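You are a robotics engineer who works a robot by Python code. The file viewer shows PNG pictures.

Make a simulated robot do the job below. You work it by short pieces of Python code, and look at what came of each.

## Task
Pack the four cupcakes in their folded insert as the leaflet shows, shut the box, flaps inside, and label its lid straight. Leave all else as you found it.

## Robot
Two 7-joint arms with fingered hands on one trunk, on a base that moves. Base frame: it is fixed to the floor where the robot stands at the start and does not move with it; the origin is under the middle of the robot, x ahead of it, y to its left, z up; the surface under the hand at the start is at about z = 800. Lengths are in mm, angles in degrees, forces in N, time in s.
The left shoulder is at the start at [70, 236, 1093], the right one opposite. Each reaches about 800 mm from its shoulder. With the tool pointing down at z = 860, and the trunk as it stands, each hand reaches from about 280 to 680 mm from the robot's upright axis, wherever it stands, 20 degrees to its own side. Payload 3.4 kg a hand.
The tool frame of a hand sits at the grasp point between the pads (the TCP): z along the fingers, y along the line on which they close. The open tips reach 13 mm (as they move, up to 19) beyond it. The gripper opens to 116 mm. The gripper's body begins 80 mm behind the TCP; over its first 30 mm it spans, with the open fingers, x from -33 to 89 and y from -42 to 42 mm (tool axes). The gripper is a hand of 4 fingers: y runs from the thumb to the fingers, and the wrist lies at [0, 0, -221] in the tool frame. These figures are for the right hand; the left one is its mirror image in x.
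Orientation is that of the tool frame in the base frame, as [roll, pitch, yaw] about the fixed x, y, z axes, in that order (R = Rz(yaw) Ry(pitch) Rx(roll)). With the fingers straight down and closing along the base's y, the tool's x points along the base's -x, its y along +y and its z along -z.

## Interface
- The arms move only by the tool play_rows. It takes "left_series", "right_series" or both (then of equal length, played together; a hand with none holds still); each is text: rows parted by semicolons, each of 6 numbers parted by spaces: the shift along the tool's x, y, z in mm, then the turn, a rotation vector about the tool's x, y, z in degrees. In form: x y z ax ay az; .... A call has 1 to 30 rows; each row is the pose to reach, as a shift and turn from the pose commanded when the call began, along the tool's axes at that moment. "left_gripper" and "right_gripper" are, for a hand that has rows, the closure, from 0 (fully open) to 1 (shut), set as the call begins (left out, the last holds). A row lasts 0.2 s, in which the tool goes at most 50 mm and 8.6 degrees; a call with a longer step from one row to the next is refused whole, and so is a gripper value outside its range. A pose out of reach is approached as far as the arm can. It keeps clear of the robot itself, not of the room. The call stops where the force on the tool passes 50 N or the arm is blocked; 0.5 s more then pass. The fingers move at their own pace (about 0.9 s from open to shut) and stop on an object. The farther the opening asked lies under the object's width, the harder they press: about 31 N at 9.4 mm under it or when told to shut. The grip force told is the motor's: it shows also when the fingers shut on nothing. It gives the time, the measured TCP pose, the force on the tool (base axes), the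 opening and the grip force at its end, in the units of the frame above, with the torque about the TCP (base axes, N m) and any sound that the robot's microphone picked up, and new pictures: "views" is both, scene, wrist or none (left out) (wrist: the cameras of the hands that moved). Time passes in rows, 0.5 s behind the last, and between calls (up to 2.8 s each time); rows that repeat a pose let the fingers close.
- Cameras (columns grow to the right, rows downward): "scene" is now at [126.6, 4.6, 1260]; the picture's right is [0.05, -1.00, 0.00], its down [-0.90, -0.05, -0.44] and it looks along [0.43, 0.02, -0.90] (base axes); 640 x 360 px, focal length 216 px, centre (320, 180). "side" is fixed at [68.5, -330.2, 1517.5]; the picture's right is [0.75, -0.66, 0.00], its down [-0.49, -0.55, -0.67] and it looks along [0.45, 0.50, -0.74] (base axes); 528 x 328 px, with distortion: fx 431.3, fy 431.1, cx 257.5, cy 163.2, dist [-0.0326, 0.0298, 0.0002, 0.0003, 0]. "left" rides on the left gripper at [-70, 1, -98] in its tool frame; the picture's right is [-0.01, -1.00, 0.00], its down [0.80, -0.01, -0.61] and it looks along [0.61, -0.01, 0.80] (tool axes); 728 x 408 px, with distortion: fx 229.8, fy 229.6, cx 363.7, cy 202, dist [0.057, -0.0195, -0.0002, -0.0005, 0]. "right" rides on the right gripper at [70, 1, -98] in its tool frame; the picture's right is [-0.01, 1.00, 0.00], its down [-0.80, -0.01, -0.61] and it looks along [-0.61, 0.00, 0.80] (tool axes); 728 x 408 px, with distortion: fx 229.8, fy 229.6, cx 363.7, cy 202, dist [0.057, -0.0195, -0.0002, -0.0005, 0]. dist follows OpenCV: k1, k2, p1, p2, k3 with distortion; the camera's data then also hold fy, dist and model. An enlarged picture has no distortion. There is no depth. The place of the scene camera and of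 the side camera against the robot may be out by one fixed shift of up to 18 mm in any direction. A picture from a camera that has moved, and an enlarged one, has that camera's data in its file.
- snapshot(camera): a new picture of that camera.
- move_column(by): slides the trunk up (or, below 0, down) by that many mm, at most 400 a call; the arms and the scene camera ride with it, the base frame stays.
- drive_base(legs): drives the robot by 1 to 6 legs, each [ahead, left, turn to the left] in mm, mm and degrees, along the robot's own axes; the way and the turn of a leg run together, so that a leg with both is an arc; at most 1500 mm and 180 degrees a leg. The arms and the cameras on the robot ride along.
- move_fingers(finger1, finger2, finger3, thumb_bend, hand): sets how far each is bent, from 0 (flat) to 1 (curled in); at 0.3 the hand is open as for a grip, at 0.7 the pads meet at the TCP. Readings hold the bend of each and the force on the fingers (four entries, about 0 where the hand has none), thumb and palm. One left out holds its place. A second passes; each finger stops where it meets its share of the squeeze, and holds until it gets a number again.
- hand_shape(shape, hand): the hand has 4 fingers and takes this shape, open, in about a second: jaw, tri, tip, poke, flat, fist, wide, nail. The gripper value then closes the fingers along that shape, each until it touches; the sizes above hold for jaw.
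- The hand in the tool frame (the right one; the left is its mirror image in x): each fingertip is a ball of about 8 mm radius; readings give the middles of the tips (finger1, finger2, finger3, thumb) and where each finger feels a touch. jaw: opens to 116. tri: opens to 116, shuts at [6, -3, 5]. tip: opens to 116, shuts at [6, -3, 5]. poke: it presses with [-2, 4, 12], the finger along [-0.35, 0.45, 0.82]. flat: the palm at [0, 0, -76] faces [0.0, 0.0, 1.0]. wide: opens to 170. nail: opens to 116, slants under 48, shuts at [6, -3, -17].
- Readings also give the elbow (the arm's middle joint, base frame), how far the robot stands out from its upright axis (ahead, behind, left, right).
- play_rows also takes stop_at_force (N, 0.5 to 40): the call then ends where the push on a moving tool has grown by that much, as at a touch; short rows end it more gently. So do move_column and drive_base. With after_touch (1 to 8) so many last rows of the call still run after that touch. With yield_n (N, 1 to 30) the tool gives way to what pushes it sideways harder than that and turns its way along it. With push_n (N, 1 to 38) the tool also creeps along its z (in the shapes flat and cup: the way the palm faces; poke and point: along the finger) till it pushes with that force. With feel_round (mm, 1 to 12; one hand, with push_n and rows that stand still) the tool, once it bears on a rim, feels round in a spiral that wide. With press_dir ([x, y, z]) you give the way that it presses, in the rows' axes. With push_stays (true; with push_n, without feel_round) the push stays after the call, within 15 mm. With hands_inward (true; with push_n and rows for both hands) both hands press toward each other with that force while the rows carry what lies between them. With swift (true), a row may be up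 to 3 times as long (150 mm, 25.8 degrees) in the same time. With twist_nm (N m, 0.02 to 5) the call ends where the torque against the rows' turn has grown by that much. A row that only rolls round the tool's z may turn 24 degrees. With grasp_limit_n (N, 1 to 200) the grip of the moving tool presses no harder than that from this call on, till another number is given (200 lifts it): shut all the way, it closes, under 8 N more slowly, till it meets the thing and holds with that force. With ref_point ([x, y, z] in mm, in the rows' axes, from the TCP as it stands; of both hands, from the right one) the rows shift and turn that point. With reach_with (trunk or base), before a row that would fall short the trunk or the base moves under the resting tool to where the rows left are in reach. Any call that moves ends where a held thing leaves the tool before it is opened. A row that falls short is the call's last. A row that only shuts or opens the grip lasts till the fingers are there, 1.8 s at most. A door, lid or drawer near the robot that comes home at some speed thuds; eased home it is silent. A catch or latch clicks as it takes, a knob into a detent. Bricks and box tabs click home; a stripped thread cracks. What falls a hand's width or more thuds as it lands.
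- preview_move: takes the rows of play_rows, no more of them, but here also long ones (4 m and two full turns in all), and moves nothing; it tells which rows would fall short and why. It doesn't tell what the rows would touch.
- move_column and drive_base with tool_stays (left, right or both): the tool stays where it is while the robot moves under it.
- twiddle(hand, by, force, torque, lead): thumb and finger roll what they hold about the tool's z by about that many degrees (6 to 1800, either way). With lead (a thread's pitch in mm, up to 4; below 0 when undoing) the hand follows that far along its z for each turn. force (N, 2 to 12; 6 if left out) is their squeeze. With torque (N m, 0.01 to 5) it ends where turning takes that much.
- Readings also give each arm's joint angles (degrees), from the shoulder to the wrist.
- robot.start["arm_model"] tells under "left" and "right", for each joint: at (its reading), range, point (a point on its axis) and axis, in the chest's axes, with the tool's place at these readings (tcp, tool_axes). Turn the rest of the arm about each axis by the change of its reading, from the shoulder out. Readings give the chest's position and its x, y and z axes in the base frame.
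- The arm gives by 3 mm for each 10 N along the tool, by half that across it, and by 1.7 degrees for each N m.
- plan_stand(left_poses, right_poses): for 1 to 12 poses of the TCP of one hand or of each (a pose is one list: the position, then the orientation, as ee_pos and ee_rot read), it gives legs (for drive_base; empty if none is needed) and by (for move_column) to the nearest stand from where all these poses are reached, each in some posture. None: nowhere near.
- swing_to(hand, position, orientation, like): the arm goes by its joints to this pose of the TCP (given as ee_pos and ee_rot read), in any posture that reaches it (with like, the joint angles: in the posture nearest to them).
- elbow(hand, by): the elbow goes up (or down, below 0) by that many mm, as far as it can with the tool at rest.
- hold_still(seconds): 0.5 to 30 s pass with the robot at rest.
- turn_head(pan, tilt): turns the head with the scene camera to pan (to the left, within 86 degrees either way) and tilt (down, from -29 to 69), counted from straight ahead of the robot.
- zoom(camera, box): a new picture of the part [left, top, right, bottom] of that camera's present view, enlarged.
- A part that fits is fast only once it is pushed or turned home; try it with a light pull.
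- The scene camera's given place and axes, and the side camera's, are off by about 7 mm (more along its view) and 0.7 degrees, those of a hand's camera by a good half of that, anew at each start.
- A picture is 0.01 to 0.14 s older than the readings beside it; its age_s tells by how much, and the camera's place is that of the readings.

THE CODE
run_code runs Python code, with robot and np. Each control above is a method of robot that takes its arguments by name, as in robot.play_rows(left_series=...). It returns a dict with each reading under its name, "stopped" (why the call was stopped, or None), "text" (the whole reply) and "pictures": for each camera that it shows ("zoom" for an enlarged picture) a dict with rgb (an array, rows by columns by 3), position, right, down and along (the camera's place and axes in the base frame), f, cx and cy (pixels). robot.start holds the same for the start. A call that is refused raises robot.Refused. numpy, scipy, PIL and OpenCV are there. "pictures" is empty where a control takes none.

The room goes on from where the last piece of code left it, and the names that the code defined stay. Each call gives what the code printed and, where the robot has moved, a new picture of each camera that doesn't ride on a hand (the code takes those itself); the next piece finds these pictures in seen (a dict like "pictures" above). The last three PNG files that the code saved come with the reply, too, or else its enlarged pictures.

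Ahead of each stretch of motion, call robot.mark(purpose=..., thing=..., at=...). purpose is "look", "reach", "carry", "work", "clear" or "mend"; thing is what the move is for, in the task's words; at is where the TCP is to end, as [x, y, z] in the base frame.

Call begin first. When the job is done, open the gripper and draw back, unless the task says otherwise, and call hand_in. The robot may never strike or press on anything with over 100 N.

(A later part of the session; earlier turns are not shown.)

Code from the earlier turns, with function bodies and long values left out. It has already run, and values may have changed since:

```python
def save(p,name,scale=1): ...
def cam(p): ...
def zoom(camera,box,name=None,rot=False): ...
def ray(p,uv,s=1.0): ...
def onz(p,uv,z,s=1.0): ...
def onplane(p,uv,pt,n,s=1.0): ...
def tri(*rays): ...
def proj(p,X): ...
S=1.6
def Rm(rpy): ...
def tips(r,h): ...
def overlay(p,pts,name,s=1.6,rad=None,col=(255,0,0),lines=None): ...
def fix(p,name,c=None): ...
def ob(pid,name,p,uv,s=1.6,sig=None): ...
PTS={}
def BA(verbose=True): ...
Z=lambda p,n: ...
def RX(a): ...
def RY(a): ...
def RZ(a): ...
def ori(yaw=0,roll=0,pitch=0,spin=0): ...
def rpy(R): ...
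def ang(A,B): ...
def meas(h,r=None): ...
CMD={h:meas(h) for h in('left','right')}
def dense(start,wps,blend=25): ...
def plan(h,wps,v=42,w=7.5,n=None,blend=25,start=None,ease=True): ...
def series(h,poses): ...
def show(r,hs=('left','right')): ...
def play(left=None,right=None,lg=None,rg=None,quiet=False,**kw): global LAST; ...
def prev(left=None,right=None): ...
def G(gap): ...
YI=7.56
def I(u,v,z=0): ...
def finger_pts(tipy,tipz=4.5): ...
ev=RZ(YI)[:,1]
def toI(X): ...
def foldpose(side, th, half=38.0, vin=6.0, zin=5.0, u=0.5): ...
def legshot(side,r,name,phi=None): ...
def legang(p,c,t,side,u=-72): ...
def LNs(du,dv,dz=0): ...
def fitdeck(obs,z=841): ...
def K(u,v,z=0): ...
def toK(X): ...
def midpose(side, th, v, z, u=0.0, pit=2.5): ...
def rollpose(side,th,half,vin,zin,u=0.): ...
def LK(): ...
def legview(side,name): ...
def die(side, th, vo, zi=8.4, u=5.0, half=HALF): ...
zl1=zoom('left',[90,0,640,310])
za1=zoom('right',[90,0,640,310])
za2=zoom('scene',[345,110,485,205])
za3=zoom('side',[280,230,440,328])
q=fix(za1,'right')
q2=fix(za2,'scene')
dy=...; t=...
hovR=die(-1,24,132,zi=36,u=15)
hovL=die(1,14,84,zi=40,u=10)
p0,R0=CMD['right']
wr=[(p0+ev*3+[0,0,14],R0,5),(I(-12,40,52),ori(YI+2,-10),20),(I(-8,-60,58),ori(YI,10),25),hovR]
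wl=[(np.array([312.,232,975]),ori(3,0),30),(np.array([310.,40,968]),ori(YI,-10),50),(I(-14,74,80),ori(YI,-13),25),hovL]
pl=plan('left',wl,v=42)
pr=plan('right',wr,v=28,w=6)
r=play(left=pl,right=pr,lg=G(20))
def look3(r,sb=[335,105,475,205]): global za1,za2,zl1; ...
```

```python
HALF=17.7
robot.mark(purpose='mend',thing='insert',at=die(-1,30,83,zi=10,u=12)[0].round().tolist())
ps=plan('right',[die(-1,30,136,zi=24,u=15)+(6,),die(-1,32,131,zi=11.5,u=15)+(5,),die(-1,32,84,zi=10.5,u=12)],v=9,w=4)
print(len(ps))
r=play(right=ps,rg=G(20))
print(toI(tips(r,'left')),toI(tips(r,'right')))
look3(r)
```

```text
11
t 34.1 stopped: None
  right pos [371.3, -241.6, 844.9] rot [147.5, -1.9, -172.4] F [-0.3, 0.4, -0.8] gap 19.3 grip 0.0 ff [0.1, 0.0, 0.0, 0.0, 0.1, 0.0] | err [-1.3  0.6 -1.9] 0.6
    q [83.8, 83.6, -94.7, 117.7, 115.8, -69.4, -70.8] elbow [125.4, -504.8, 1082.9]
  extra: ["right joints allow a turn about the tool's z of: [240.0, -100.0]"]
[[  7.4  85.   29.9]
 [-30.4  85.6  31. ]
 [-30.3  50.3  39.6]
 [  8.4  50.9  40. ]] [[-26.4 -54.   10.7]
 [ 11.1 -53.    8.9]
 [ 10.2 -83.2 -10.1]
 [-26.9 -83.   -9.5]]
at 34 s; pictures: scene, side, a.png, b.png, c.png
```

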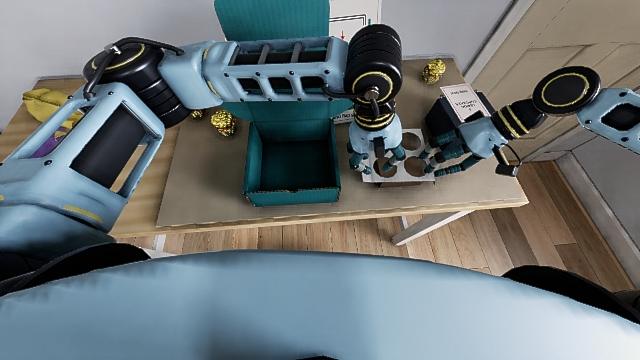

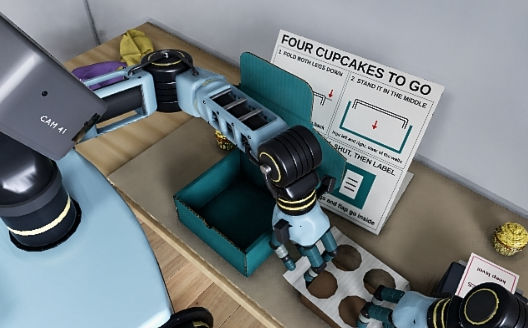

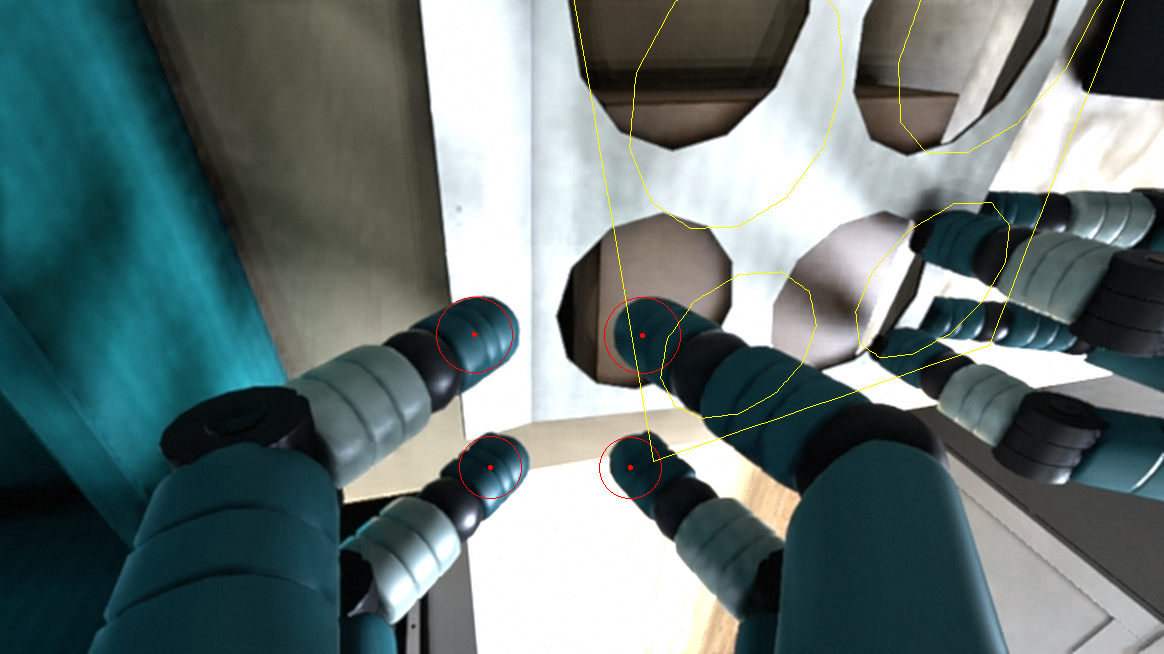

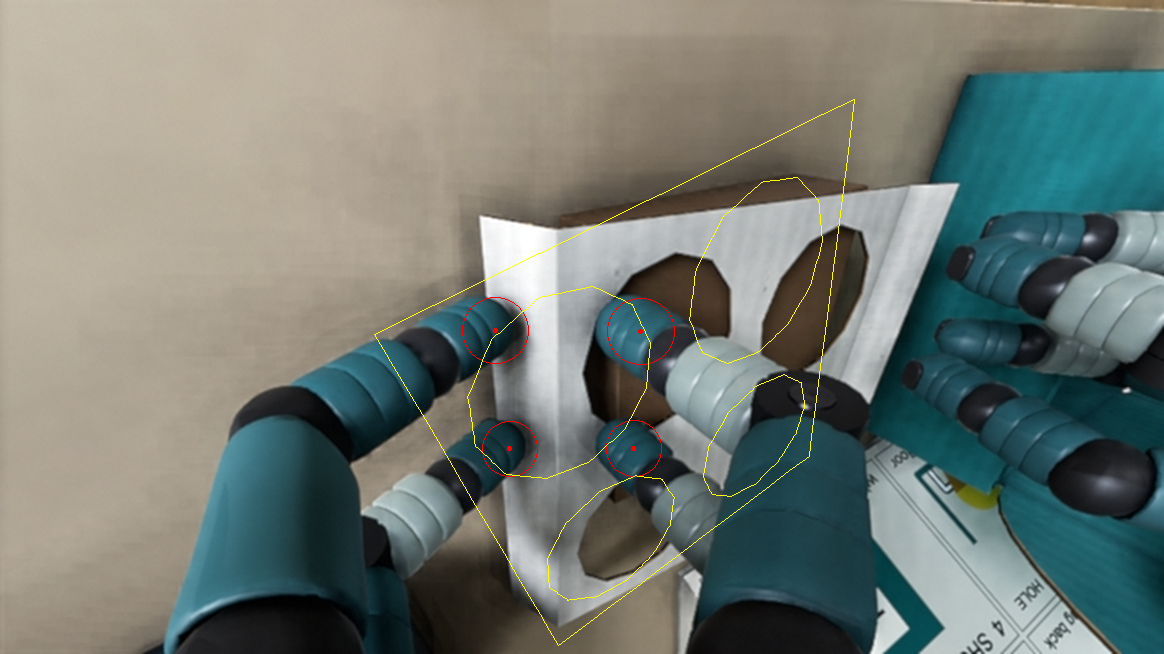

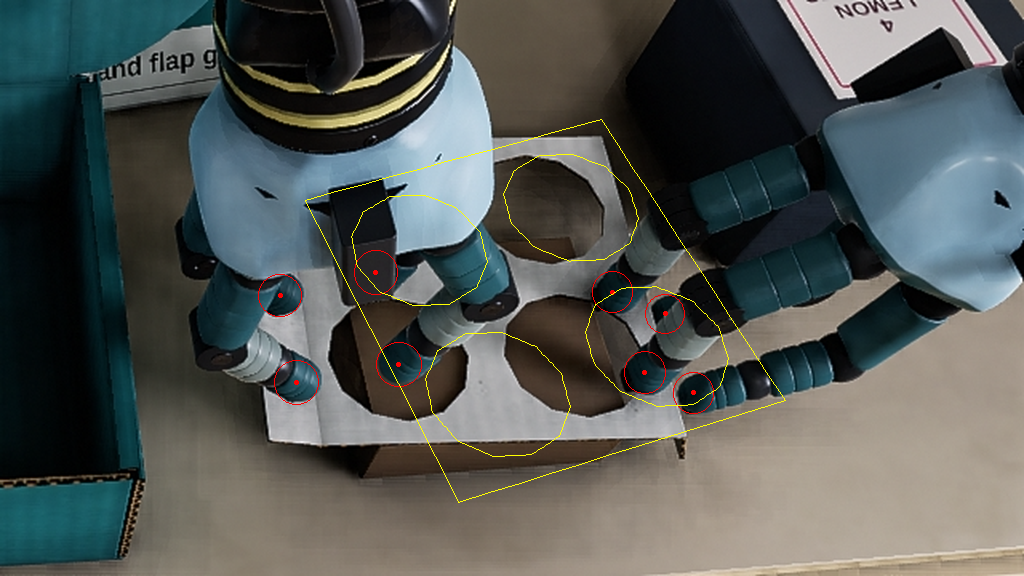

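```python
t,dy=fitdeck([(za1,(556,229),(-72,-70)),(za1,(908,186),(-72,70)),(za1,(559,624),(72,-70)),(za2,(685,437),(-72,-70)),(za2,(603,137),(72,-70)),(za2,(322,444),(-72,70))],z=841.3)
DK=[t,dy]; U=t[0]-4
robot.mark(purpose='work',thing='insert, both legs',at=die(1,28,80.5,u=U)[0].round().tolist())
pl=plan('left',[die(1,4,82,zi=20,u=U+1.5)+(6,),die(1,3,82,zi=10.5,u=U+1.5)],n=4)+[die(1,th,vo,zi=9.4,u=U+1.5) for th,vo in((7,83),(13,84),(19,84),(24,82.8),(27.5,81),(28.5,80))]
pr=plan('right',[die(-1,32,86,zi=12,u=14)+(1,),die(-1,32,86,zi=12,u=U+1)+(1,),die(-1,32,82,zi=10,u=U+1)],n=5)+[die(-1,32,81,zi=10,u=U+1)]
r=play(left=pl,right=pr)
print(toI(tips(r,'left')),toI(tips(r,'right')))
look3(r)
```

```text
deck offset [24.8 -3.7] yaw -3.4 res 4.1
t 36.6 stopped: None
  left pos [362.1, -101.3, 847.0] rot [-151.9, -1.3, -172.5] F [0.4, 2.3, 3.4] gap 19.9 grip 0.0 ff [0.1, 3.9, 0.0, 0.1, 0.0, 0.0] | err [-2.5  1.6  0.3] 0.5
    q [73.1, 20.5, -83.9, 112.5, -107.6, 67.9, 8.6] elbow [322.7, 307.7, 1016.7]
  right pos [380.7, -240.3, 845.4] rot [147.5, -1.9, -172.5] F [1.1, -0.9, 0.7] gap 20.0 grip 0.0 ff [0.0, 0.6, 0.8, 0.1, 0.0, 0.1] | err [-1.3 -2.3 -0.9] 0.6
    q [83.6, 81.6, -94.2, 115.7, 116.0, -69.5, -70.7] elbow [140.1, -502.4, 1085.6]
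  extra: ['left_touch: [-, [22.0, 17.7, 13.2], -, -]', 'right_touch: [-, [-18.3, 13.5, 10.7], [-18.3, -12.8, 9.6], -]', "left joints allow a turn about the tool's z of: [180.0, -190.0]", "right joints allow a turn about the tool's z of: [240.0, -100.0]"]
[[ 19.6  82.3  -7.5]
 [-18.6  83.3  -7.1]
 [-17.9  51.   10.6]
 [ 20.8  51.8  10.7]] [[-16.9 -53.9  11.2]
 [ 20.8 -54.3  10.3]
 [ 19.7 -83.2  -9.6]
 [-17.4 -82.9  -9. ]]
at 37 s; pictures: scene, side, a.png, b.png, c.png
```

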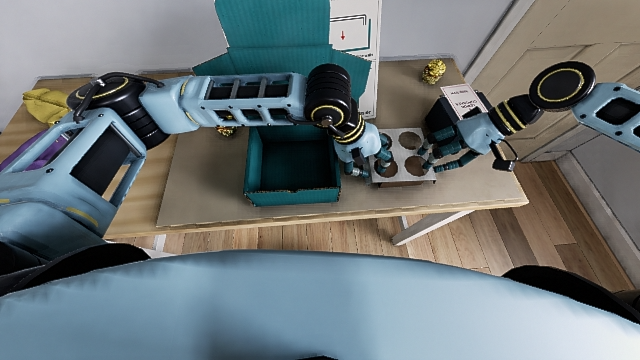

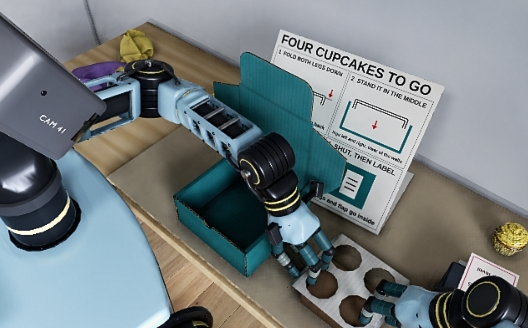

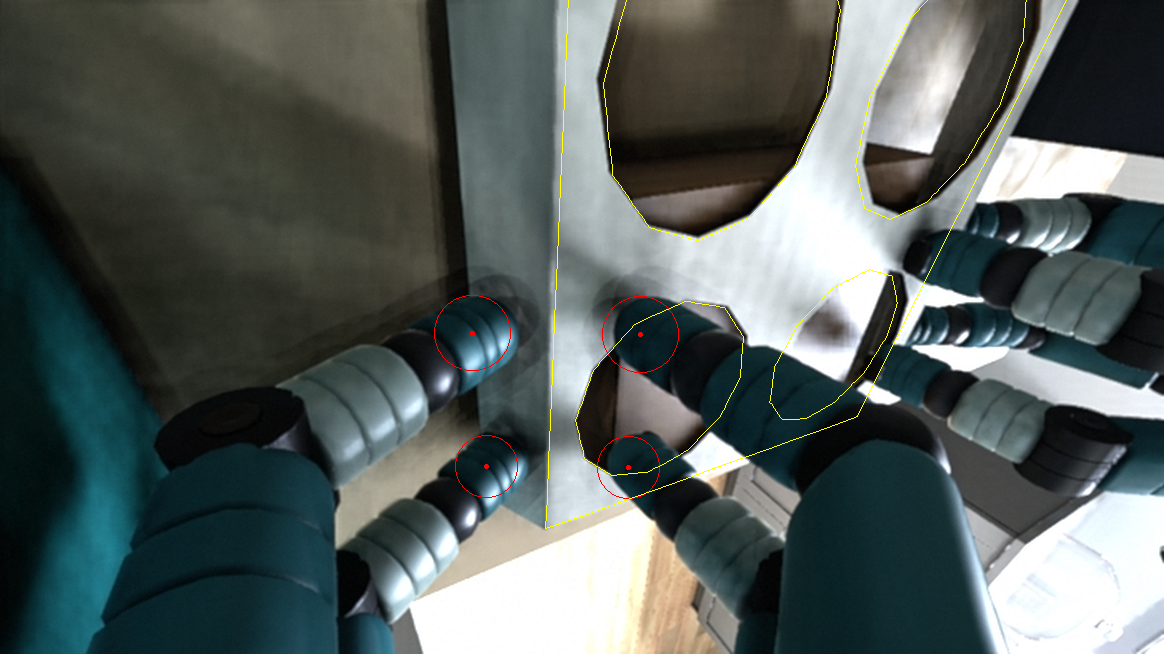

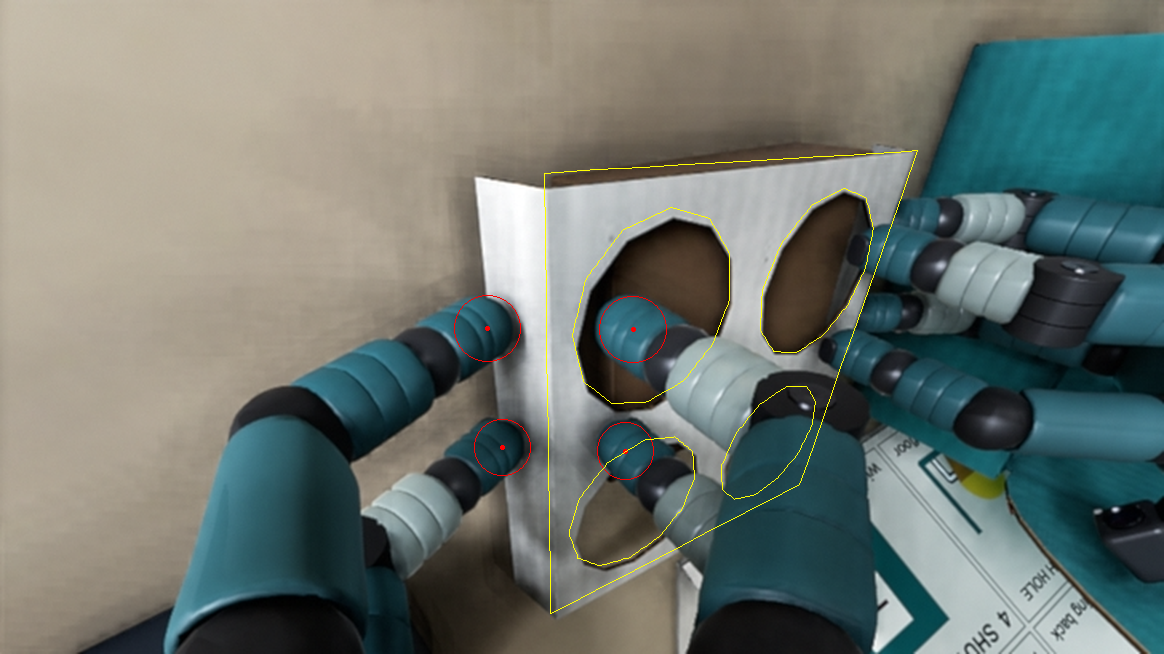

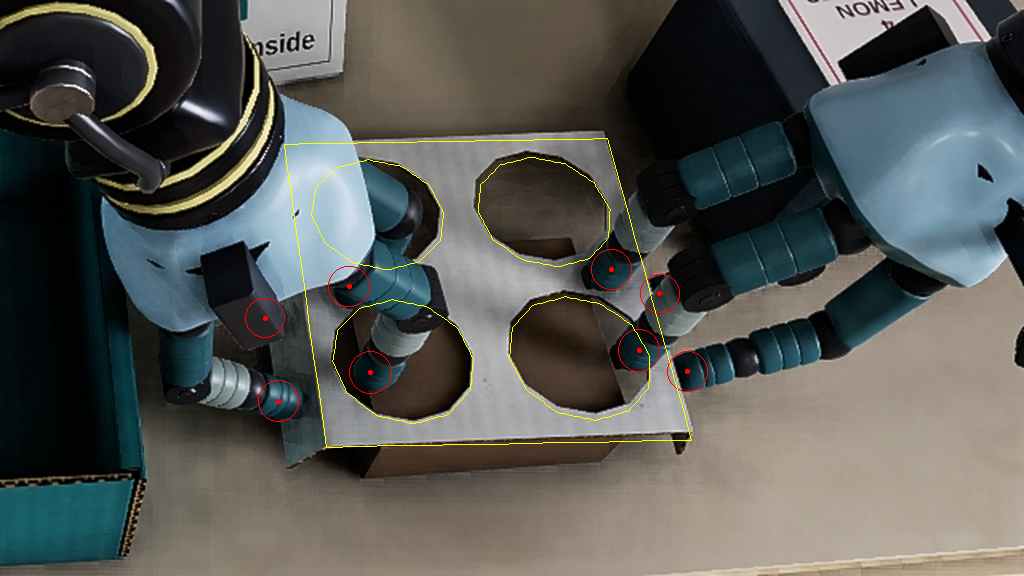

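```python
seqL=[(29.5,78),(30.5,75),(32,71.5),(33.5,68),(35,64.5),(36.5,61.5),(37.5,59),(38,58)]
seqR=[(32.5,79),(33,75.5),(34,71.5),(35,68),(36,64.5),(37,61.5),(37.7,59),(38,58)]
r=play(left=[die(1,th,vo,zi=8.0,u=U+3) for th,vo in seqL],right=[die(-1,th,vo,zi=9.0,u=U+2) for th,vo in seqR])
print(toI(tips(r,'left')),toI(tips(r,'right')))
look3(r)
```

```text
t 39.0 stopped: None
  left pos [367.2, -120.7, 841.9] rot [-142.2, -1.2, -172.5] F [-0.7, 3.9, 1.8] gap 19.6 grip 0.1 ff [1.8, 1.3, 0.0, 0.0, 2.9, 0.0] | err [-1.5  1.7 -0.7] 0.4
    q [68.0, 23.2, -83.5, 113.5, -112.6, 57.9, 6.9] elbow [314.4, 317.4, 997.5]
  right pos [381.1, -219.7, 841.8] rot [141.1, -1.8, -172.6] F [0.5, -5.7, 4.0] gap 20.2 grip 3.3 ff [1.5, 9.0, 5.7, 0.0, 2.8, 0.0] | err [ 1.  -3.3 -1.8] 1.0
    q [80.8, 80.6, -94.2, 114.7, 121.6, -65.3, -74.5] elbow [140.7, -501.2, 1078.7]
  extra: ['left_touch: [[-18.6, 12.4, 4.1], [17.8, 10.6, 3.5], -, [-21.4, -18.9, 12.7]]', 'right_touch: [[15.4, 5.6, 8.8], [-19.9, 18.8, 12.0], [-18.5, -14.3, 4.3], [17.8, -11.2, 2.1]]', "left joints allow a turn about the tool's z of: [190.0, -190.0]", "right joints allow a turn about the tool's z of: [250.0, -100.0]"]
[[ 22.4  61.5 -15.5]
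 [-15.6  59.3 -13. ]
 [-15.4  32.    8.5]
 [ 23.4  33.    8.5]] [[-14.9 -46.3   5.2]
 [ 24.  -34.8   8.6]
 [ 22.8 -61.3 -14.4]
 [-14.9 -60.  -10.3]]
at 39 s; pictures: scene, side, a.png, b.png, c.png
```

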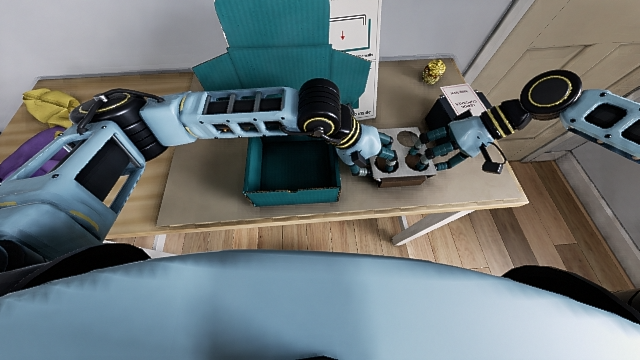

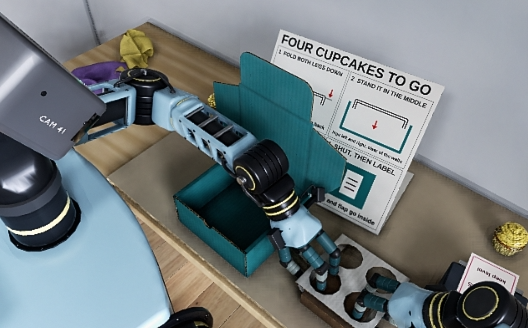

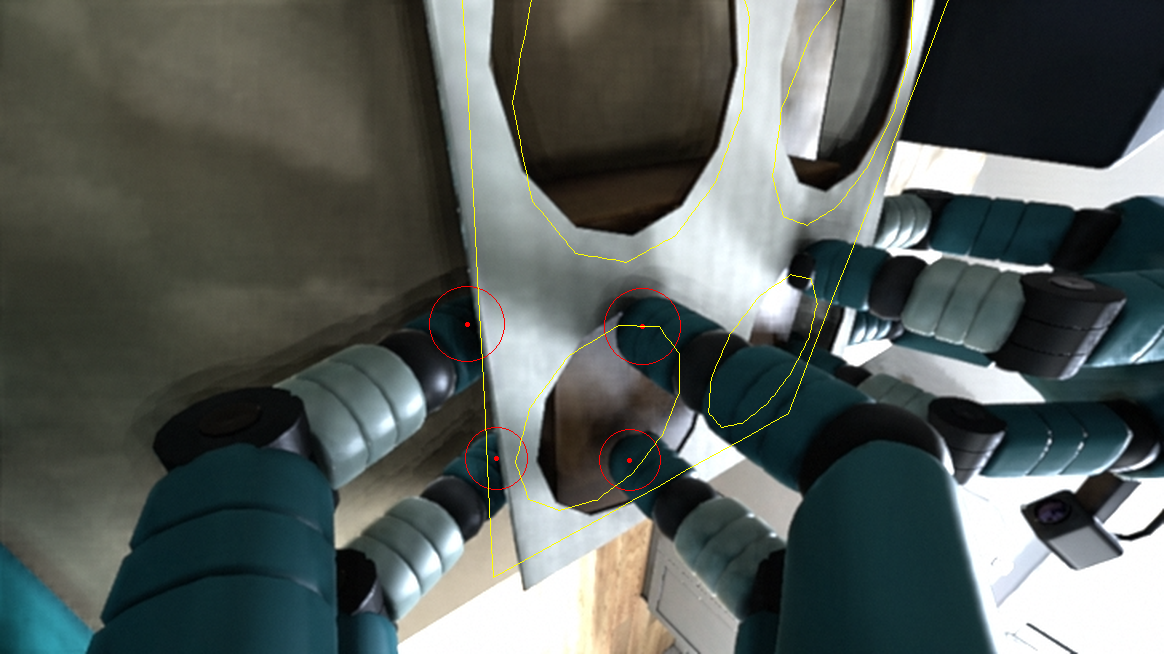

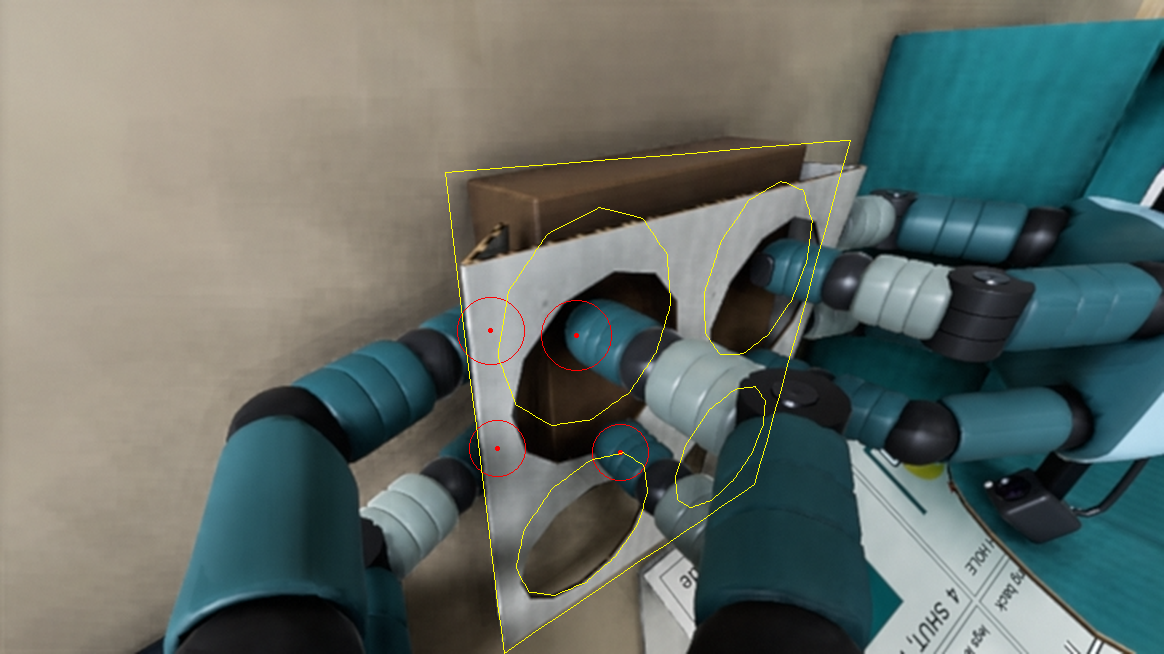

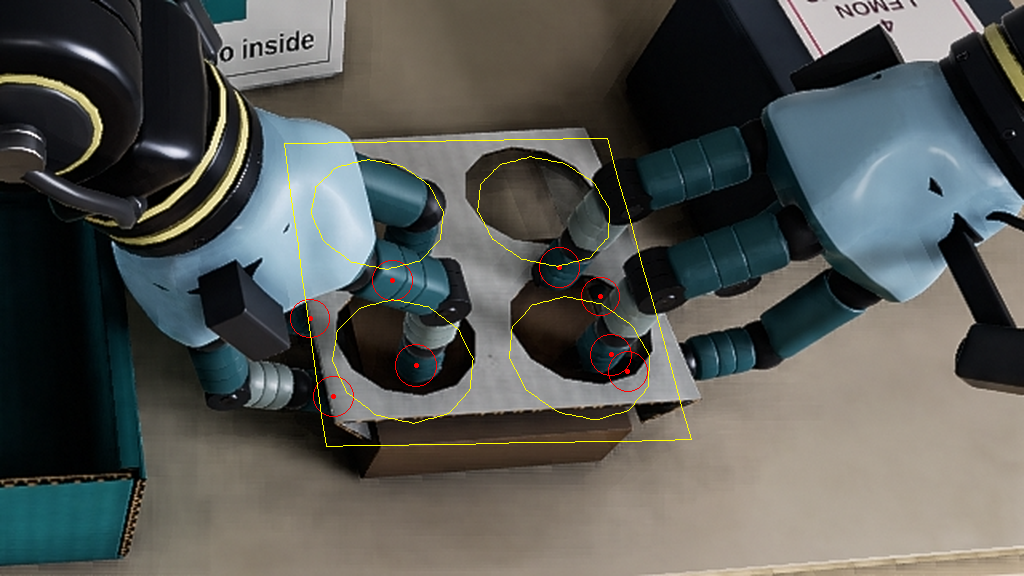

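```python
zz=fix(zoom('scene',[365,172,445,195]),'scene');overlay(zz,None,'a.png')
zy=fix(zoom('right',[290,50,520,150]),'right');overlay(zy,None,'b.png')
for n,a,b in [('Rc',(463,266),(699,398)),('Rt',(503,225),(640,419)),('Lc',(866,166),(333,420)),('Lt',(805,163),(368,436))]:
    X,e=tri(ray(za1,a,S),ray(za2,b,S));print(n,toI(X),e)
```

```text
Rc [[-37.6 -72.7   8. ]] [0.11253830889761023, 0.11253830889767387]
Rt [[-38.7 -55.8  -5.8]] [0.3591675242967007, 0.359167524296873]
Lc [[-36.2  68.3   8.2]] [0.40027821428808547, 0.40027821428807064]
Lt [[-38.2  52.4  -3.6]] [0.011581765055788193, 0.011581765055771041]
at 39 s; pictures: a.png, b.png
```

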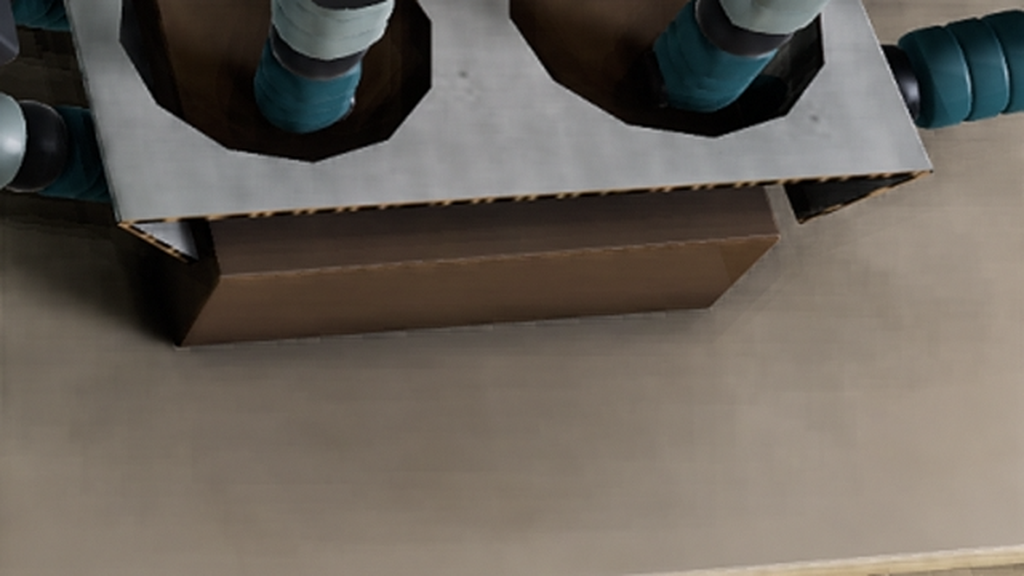

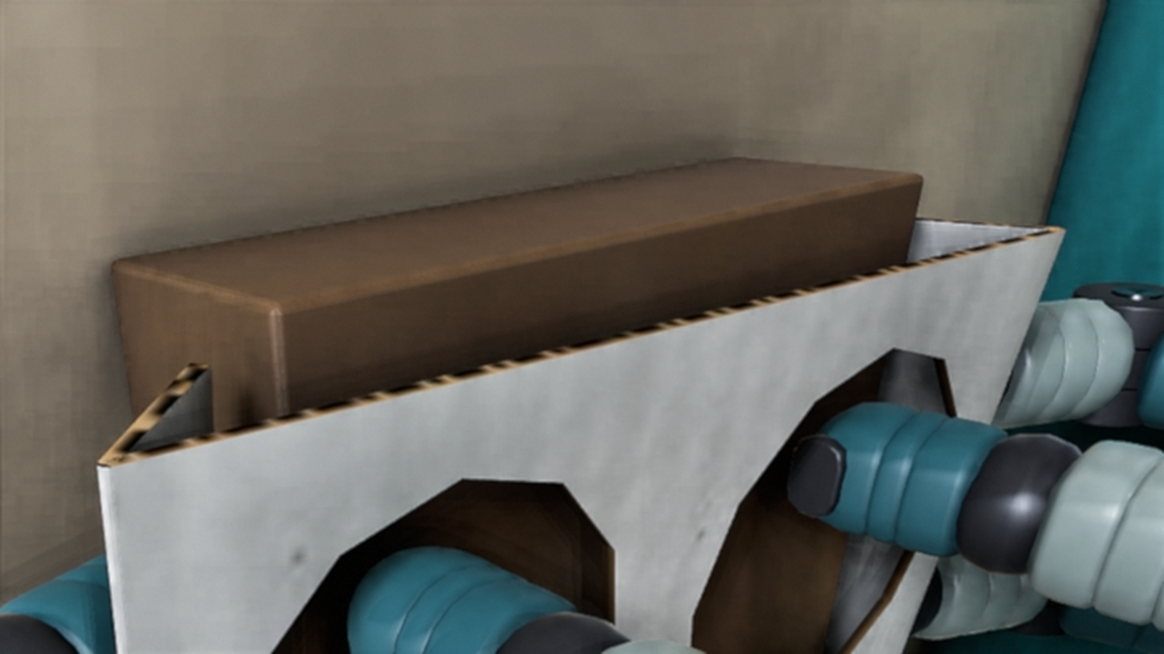

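```python
seq=[(36.5,58.3),(34.5,58.6),(33,59),(32.5,59)]
r=play(left=[die(1,th,vo,zi=7.2,u=U+4) for th,vo in seq],right=[die(-1,th,vo,zi=8.8,u=U+3) for th,vo in seq])
print(toI(tips(r,'left')),toI(tips(r,'right')))
zz=fix(zoom('scene',[365,172,445,195]),'scene');overlay(zz,None,'a.png')
zy=fix(zoom('right',[290,50,520,150]),'right');overlay(zy,None,'b.png')
```

```text
t 40.6 stopped: None
  left pos [367.5, -121.3, 845.2] rot [-147.2, -0.9, -172.2] F [-1.2, 5.6, 3.5] gap 19.6 grip 0.1 ff [4.5, 1.2, 0.1, 0.1, 10.0, 0.1] | err [-2.2  1.2  1.8] 0.7
    q [70.9, 19.6, -83.8, 111.2, -110.7, 63.4, 8.4] elbow [322.0, 299.7, 1008.8]
  right pos [380.1, -216.8, 844.8] rot [146.0, -1.5, -172.7] F [2.5, -3.9, 3.4] gap 21.6 grip 4.4 ff [0.1, 10.4, 4.5, 0.0, 2.5, 0.0] | err [-1.  -0.8 -0.2] 1.5
    q [82.4, 79.8, -93.7, 117.1, 115.9, -66.7, -68.3] elbow [144.8, -500.4, 1080.3]
  extra: ['left_touch: [[-18.0, 14.1, 3.6], [18.1, 12.4, 3.8], -, [-20.0, -20.0, 13.5]]', 'right_touch: [-, [-19.7, 18.0, 11.4], [-18.9, -16.0, 3.4], [17.8, -13.4, 3.0]]', "left joints allow a turn about the tool's z of: [180.0, -190.0]", "right joints allow a turn about the tool's z of: [240.0, -100.0]"]
[[ 23.   62.9 -11.1]
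 [-14.9  61.2 -10.3]
 [-15.1  30.7  10.1]
 [ 22.6  30.9   9.3]] [[-14.5 -36.8   7.7]
 [ 23.2 -32.9  10.3]
 [ 22.1 -62.3 -13.5]
 [-15.5 -59.6  -8.9]]
at 41 s; pictures: scene, side, a.png, b.png
```

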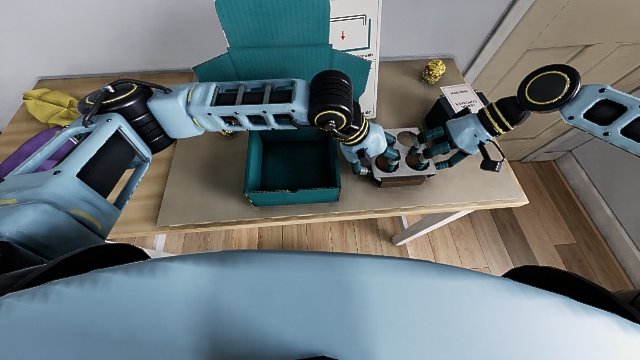

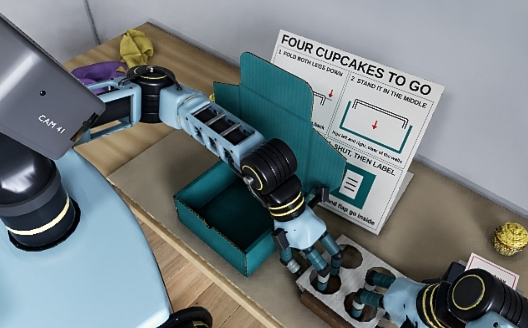

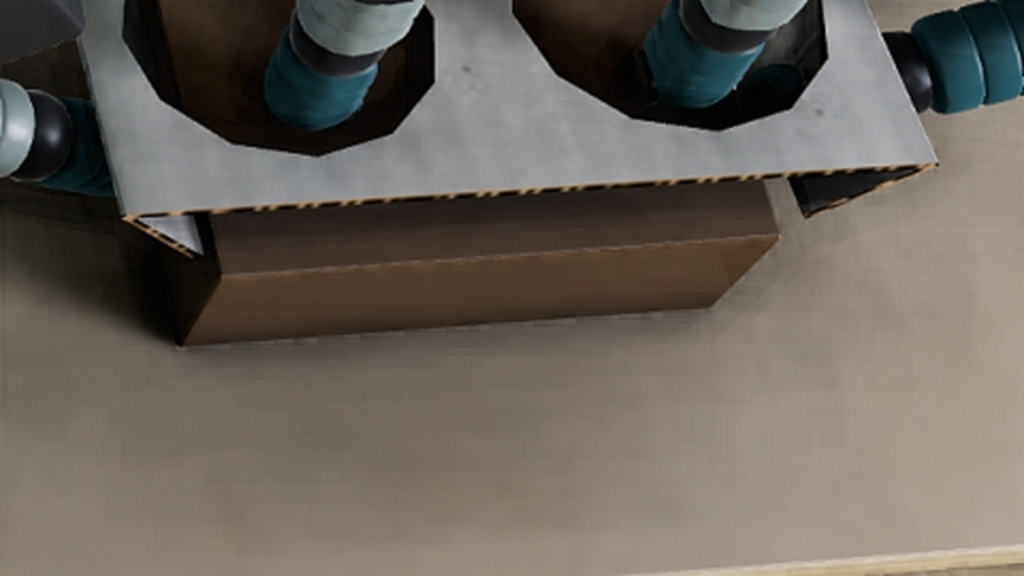

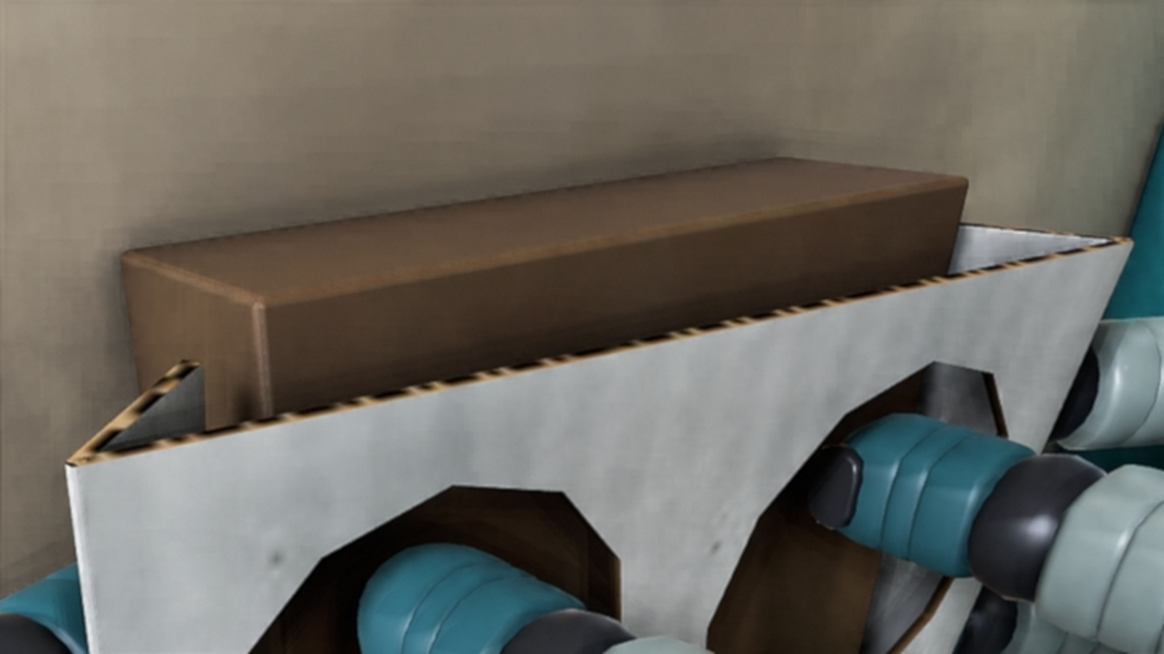

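```python
robot.mark(purpose='clear',thing='insert',at=die(1,16,90,zi=45,u=U)[0].round().tolist())
sq=[(32.5,61,9),(32,65,9.5),(31,70,10),(29.5,76,10),(27,82,11),(23,87,16),(19,89,27),(16,89,40),(15,89,45)]
r=play(left=[die(1,th,vo,zi=z,u=U+3) for th,vo,z in sq],right=[die(-1,th,vo,zi=z+1,u=U+2) for th,vo,z in sq],lg=G(24),rg=G(25))
print(toI(tips(r,'left')),toI(tips(r,'right')))
zz=fix(zoom('scene',[360,170,450,200]),'scene');overlay(zz,None,'a.png')
za1=fix(zoom('right',[200,0,600,300]),'right');overlay(za1,None,'b.png')
za2=fix(zoom('scene',[335,105,475,205]),'scene');overlay(za2,None,'c.png')
```

```text
t 42.9 stopped: None
  left pos [364.7, -96.9, 886.3] rot [-165.2, -1.5, -172.3] F [0.0, 0.3, 0.0] gap 22.7 grip 0.1 ff [0.1, 0.0, 0.1, 0.0, 0.0, 0.0] | err [-0.5 -0.7 -0.1] 0.2
    q [81.9, 11.6, -81.7, 104.7, -97.4, 83.5, 10.0] elbow [339.0, 262.2, 1063.4]
  right pos [382.6, -244.5, 884.2] rot [164.2, -1.9, -172.5] F [-1.5, -0.6, 0.4] gap 24.5 grip 0.0 ff [0.1, 0.0, 0.0, 0.0, 0.1, 0.0] | err [-1.  -1.9 -3.2] 0.9
    q [94.3, 76.9, -94.0, 122.0, 104.6, -81.5, -53.2] elbow [159.7, -493.1, 1100.1]
  extra: ["left joints allow a turn about the tool's z of: [180.0, -160.0]", "right joints allow a turn about the tool's z of: [220.0, -120.0]"]
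[[ 23.1  90.9  35.5]
 [-14.3  90.8  35.6]
 [-14.9  52.1  46.8]
 [ 22.2  52.3  45. ]] [[-16.5 -53.7  45.2]
 [ 21.4 -55.1  42.3]
 [ 21.1 -93.9  33.2]
 [-16.6 -93.8  33.2]]
at 43 s; pictures: scene, side, a.png, b.png, c.png
```

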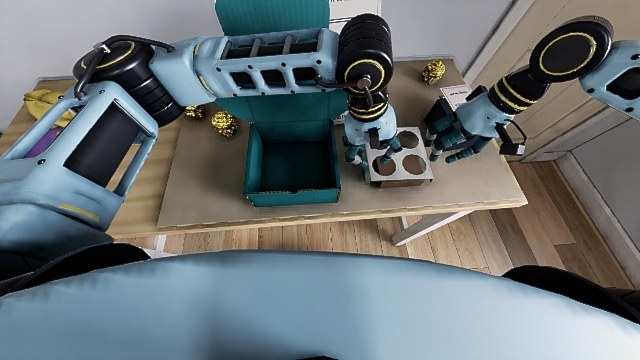

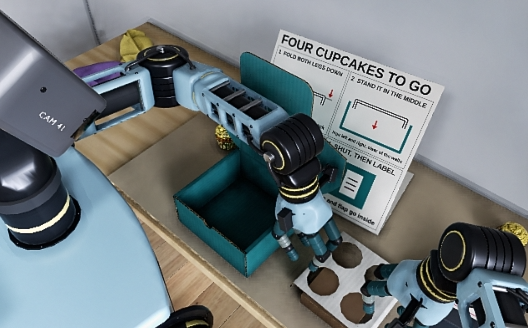

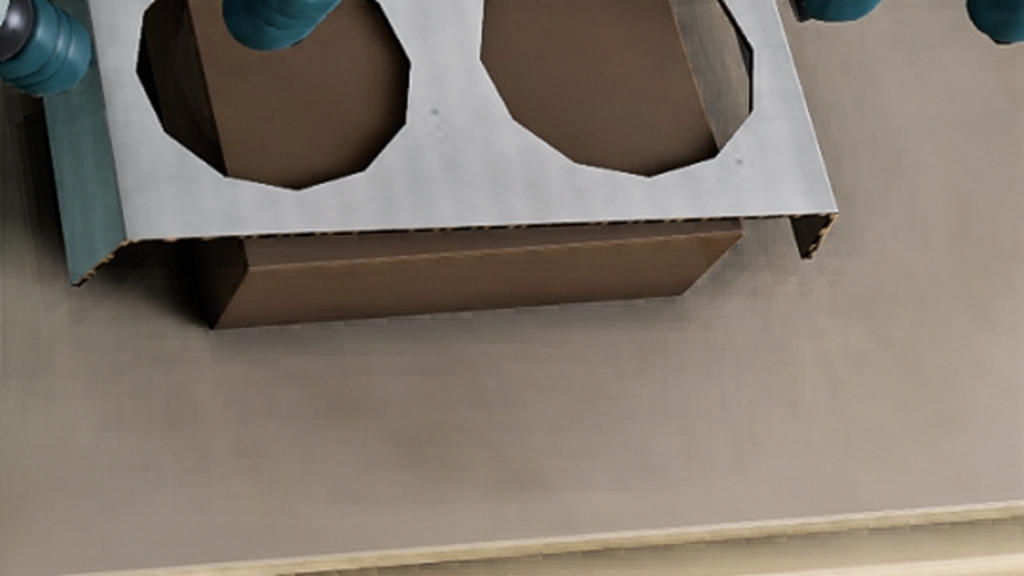

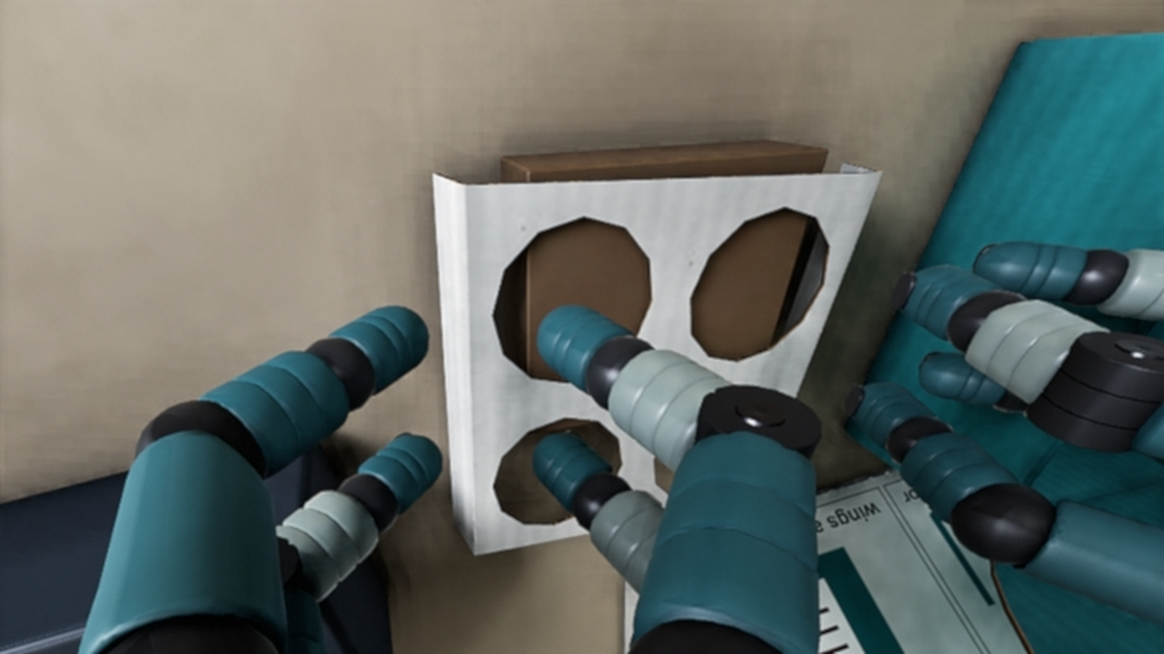

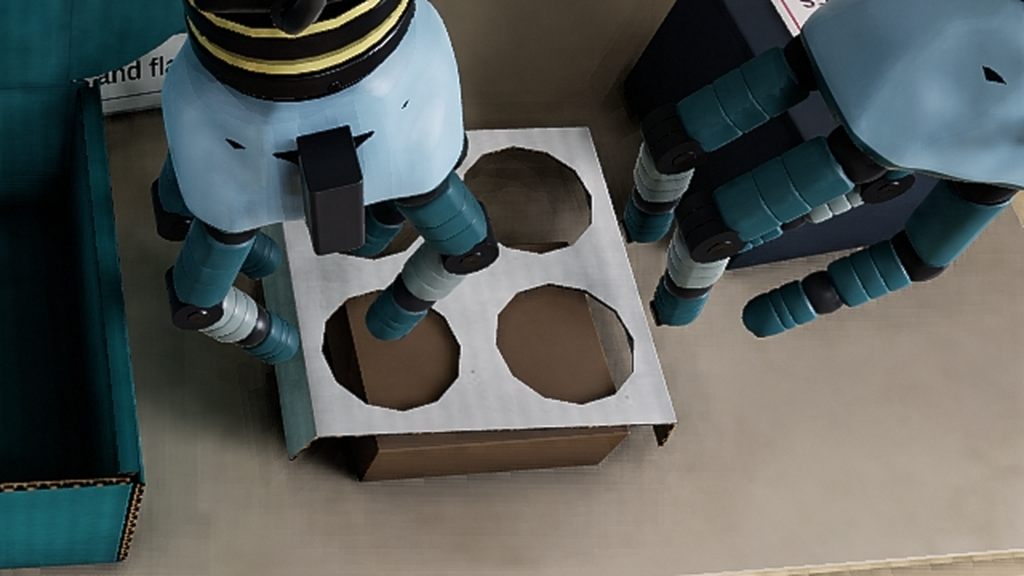

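```python
t,dy=fitdeck([(za1,(466,185),(-72,-70.3)),(za1,(882,172),(-72,70.3)),(za1,(475,555),(72,-70.3)),(za2,(677,423),(-72,-70.3)),(za2,(588,127),(72,-70.3)),(za2,(316,437),(-72,70.3))],z=841.3)
DK=[t,dy]
for n,a,b in [('Rc',(466,185),(837,212)),('Rt',(434,174),(807,258)),('Lc',(882,172),(127,240)),('Lt',(846,164),(77,286))]:
    X,e=tri(ray(za1,a,S),ray(zz,b,S));print(n,toK(X),e, toK(onplane(zz,b,K(-72,0),RZ(YI+dy)[:,0],S)))
zb4=fix(zoom('scene',[235,112,350,212]),'scene');overlay(zb4,None,'a.png')
zb5=fix(zoom('side',[165,140,305,285]),'side');overlay(zb5,None,'b.png')
zb6=fix(zoom('right',[470,0,728,300]),'right');overlay(zb6,None,'c.png')
```

```text
deck offset [32.4 -0.6] yaw -2.2 res 1.4
Rc [[-71.5 -69.9   0.1]] [0.257088136963011, 0.25708813696308314] [[-72.  -69.7   0.5]]
Rt [[-71.1 -74.9 -22.8]] [0.16791267490875797, 0.16791267490875778] [[-72.  -74.  -21.3]]
Lc [[-71.4  69.8  -0.6]] [0.2773536688025636, 0.27735366880250945] [[-72.   69.9  -0.1]]
Lt [[-71.4  75.5 -21.6]] [0.4951042156235998, 0.49510421562347984] [[-72.   75.5 -21.4]]
at 43 s; pictures: a.png, b.png, c.png
```

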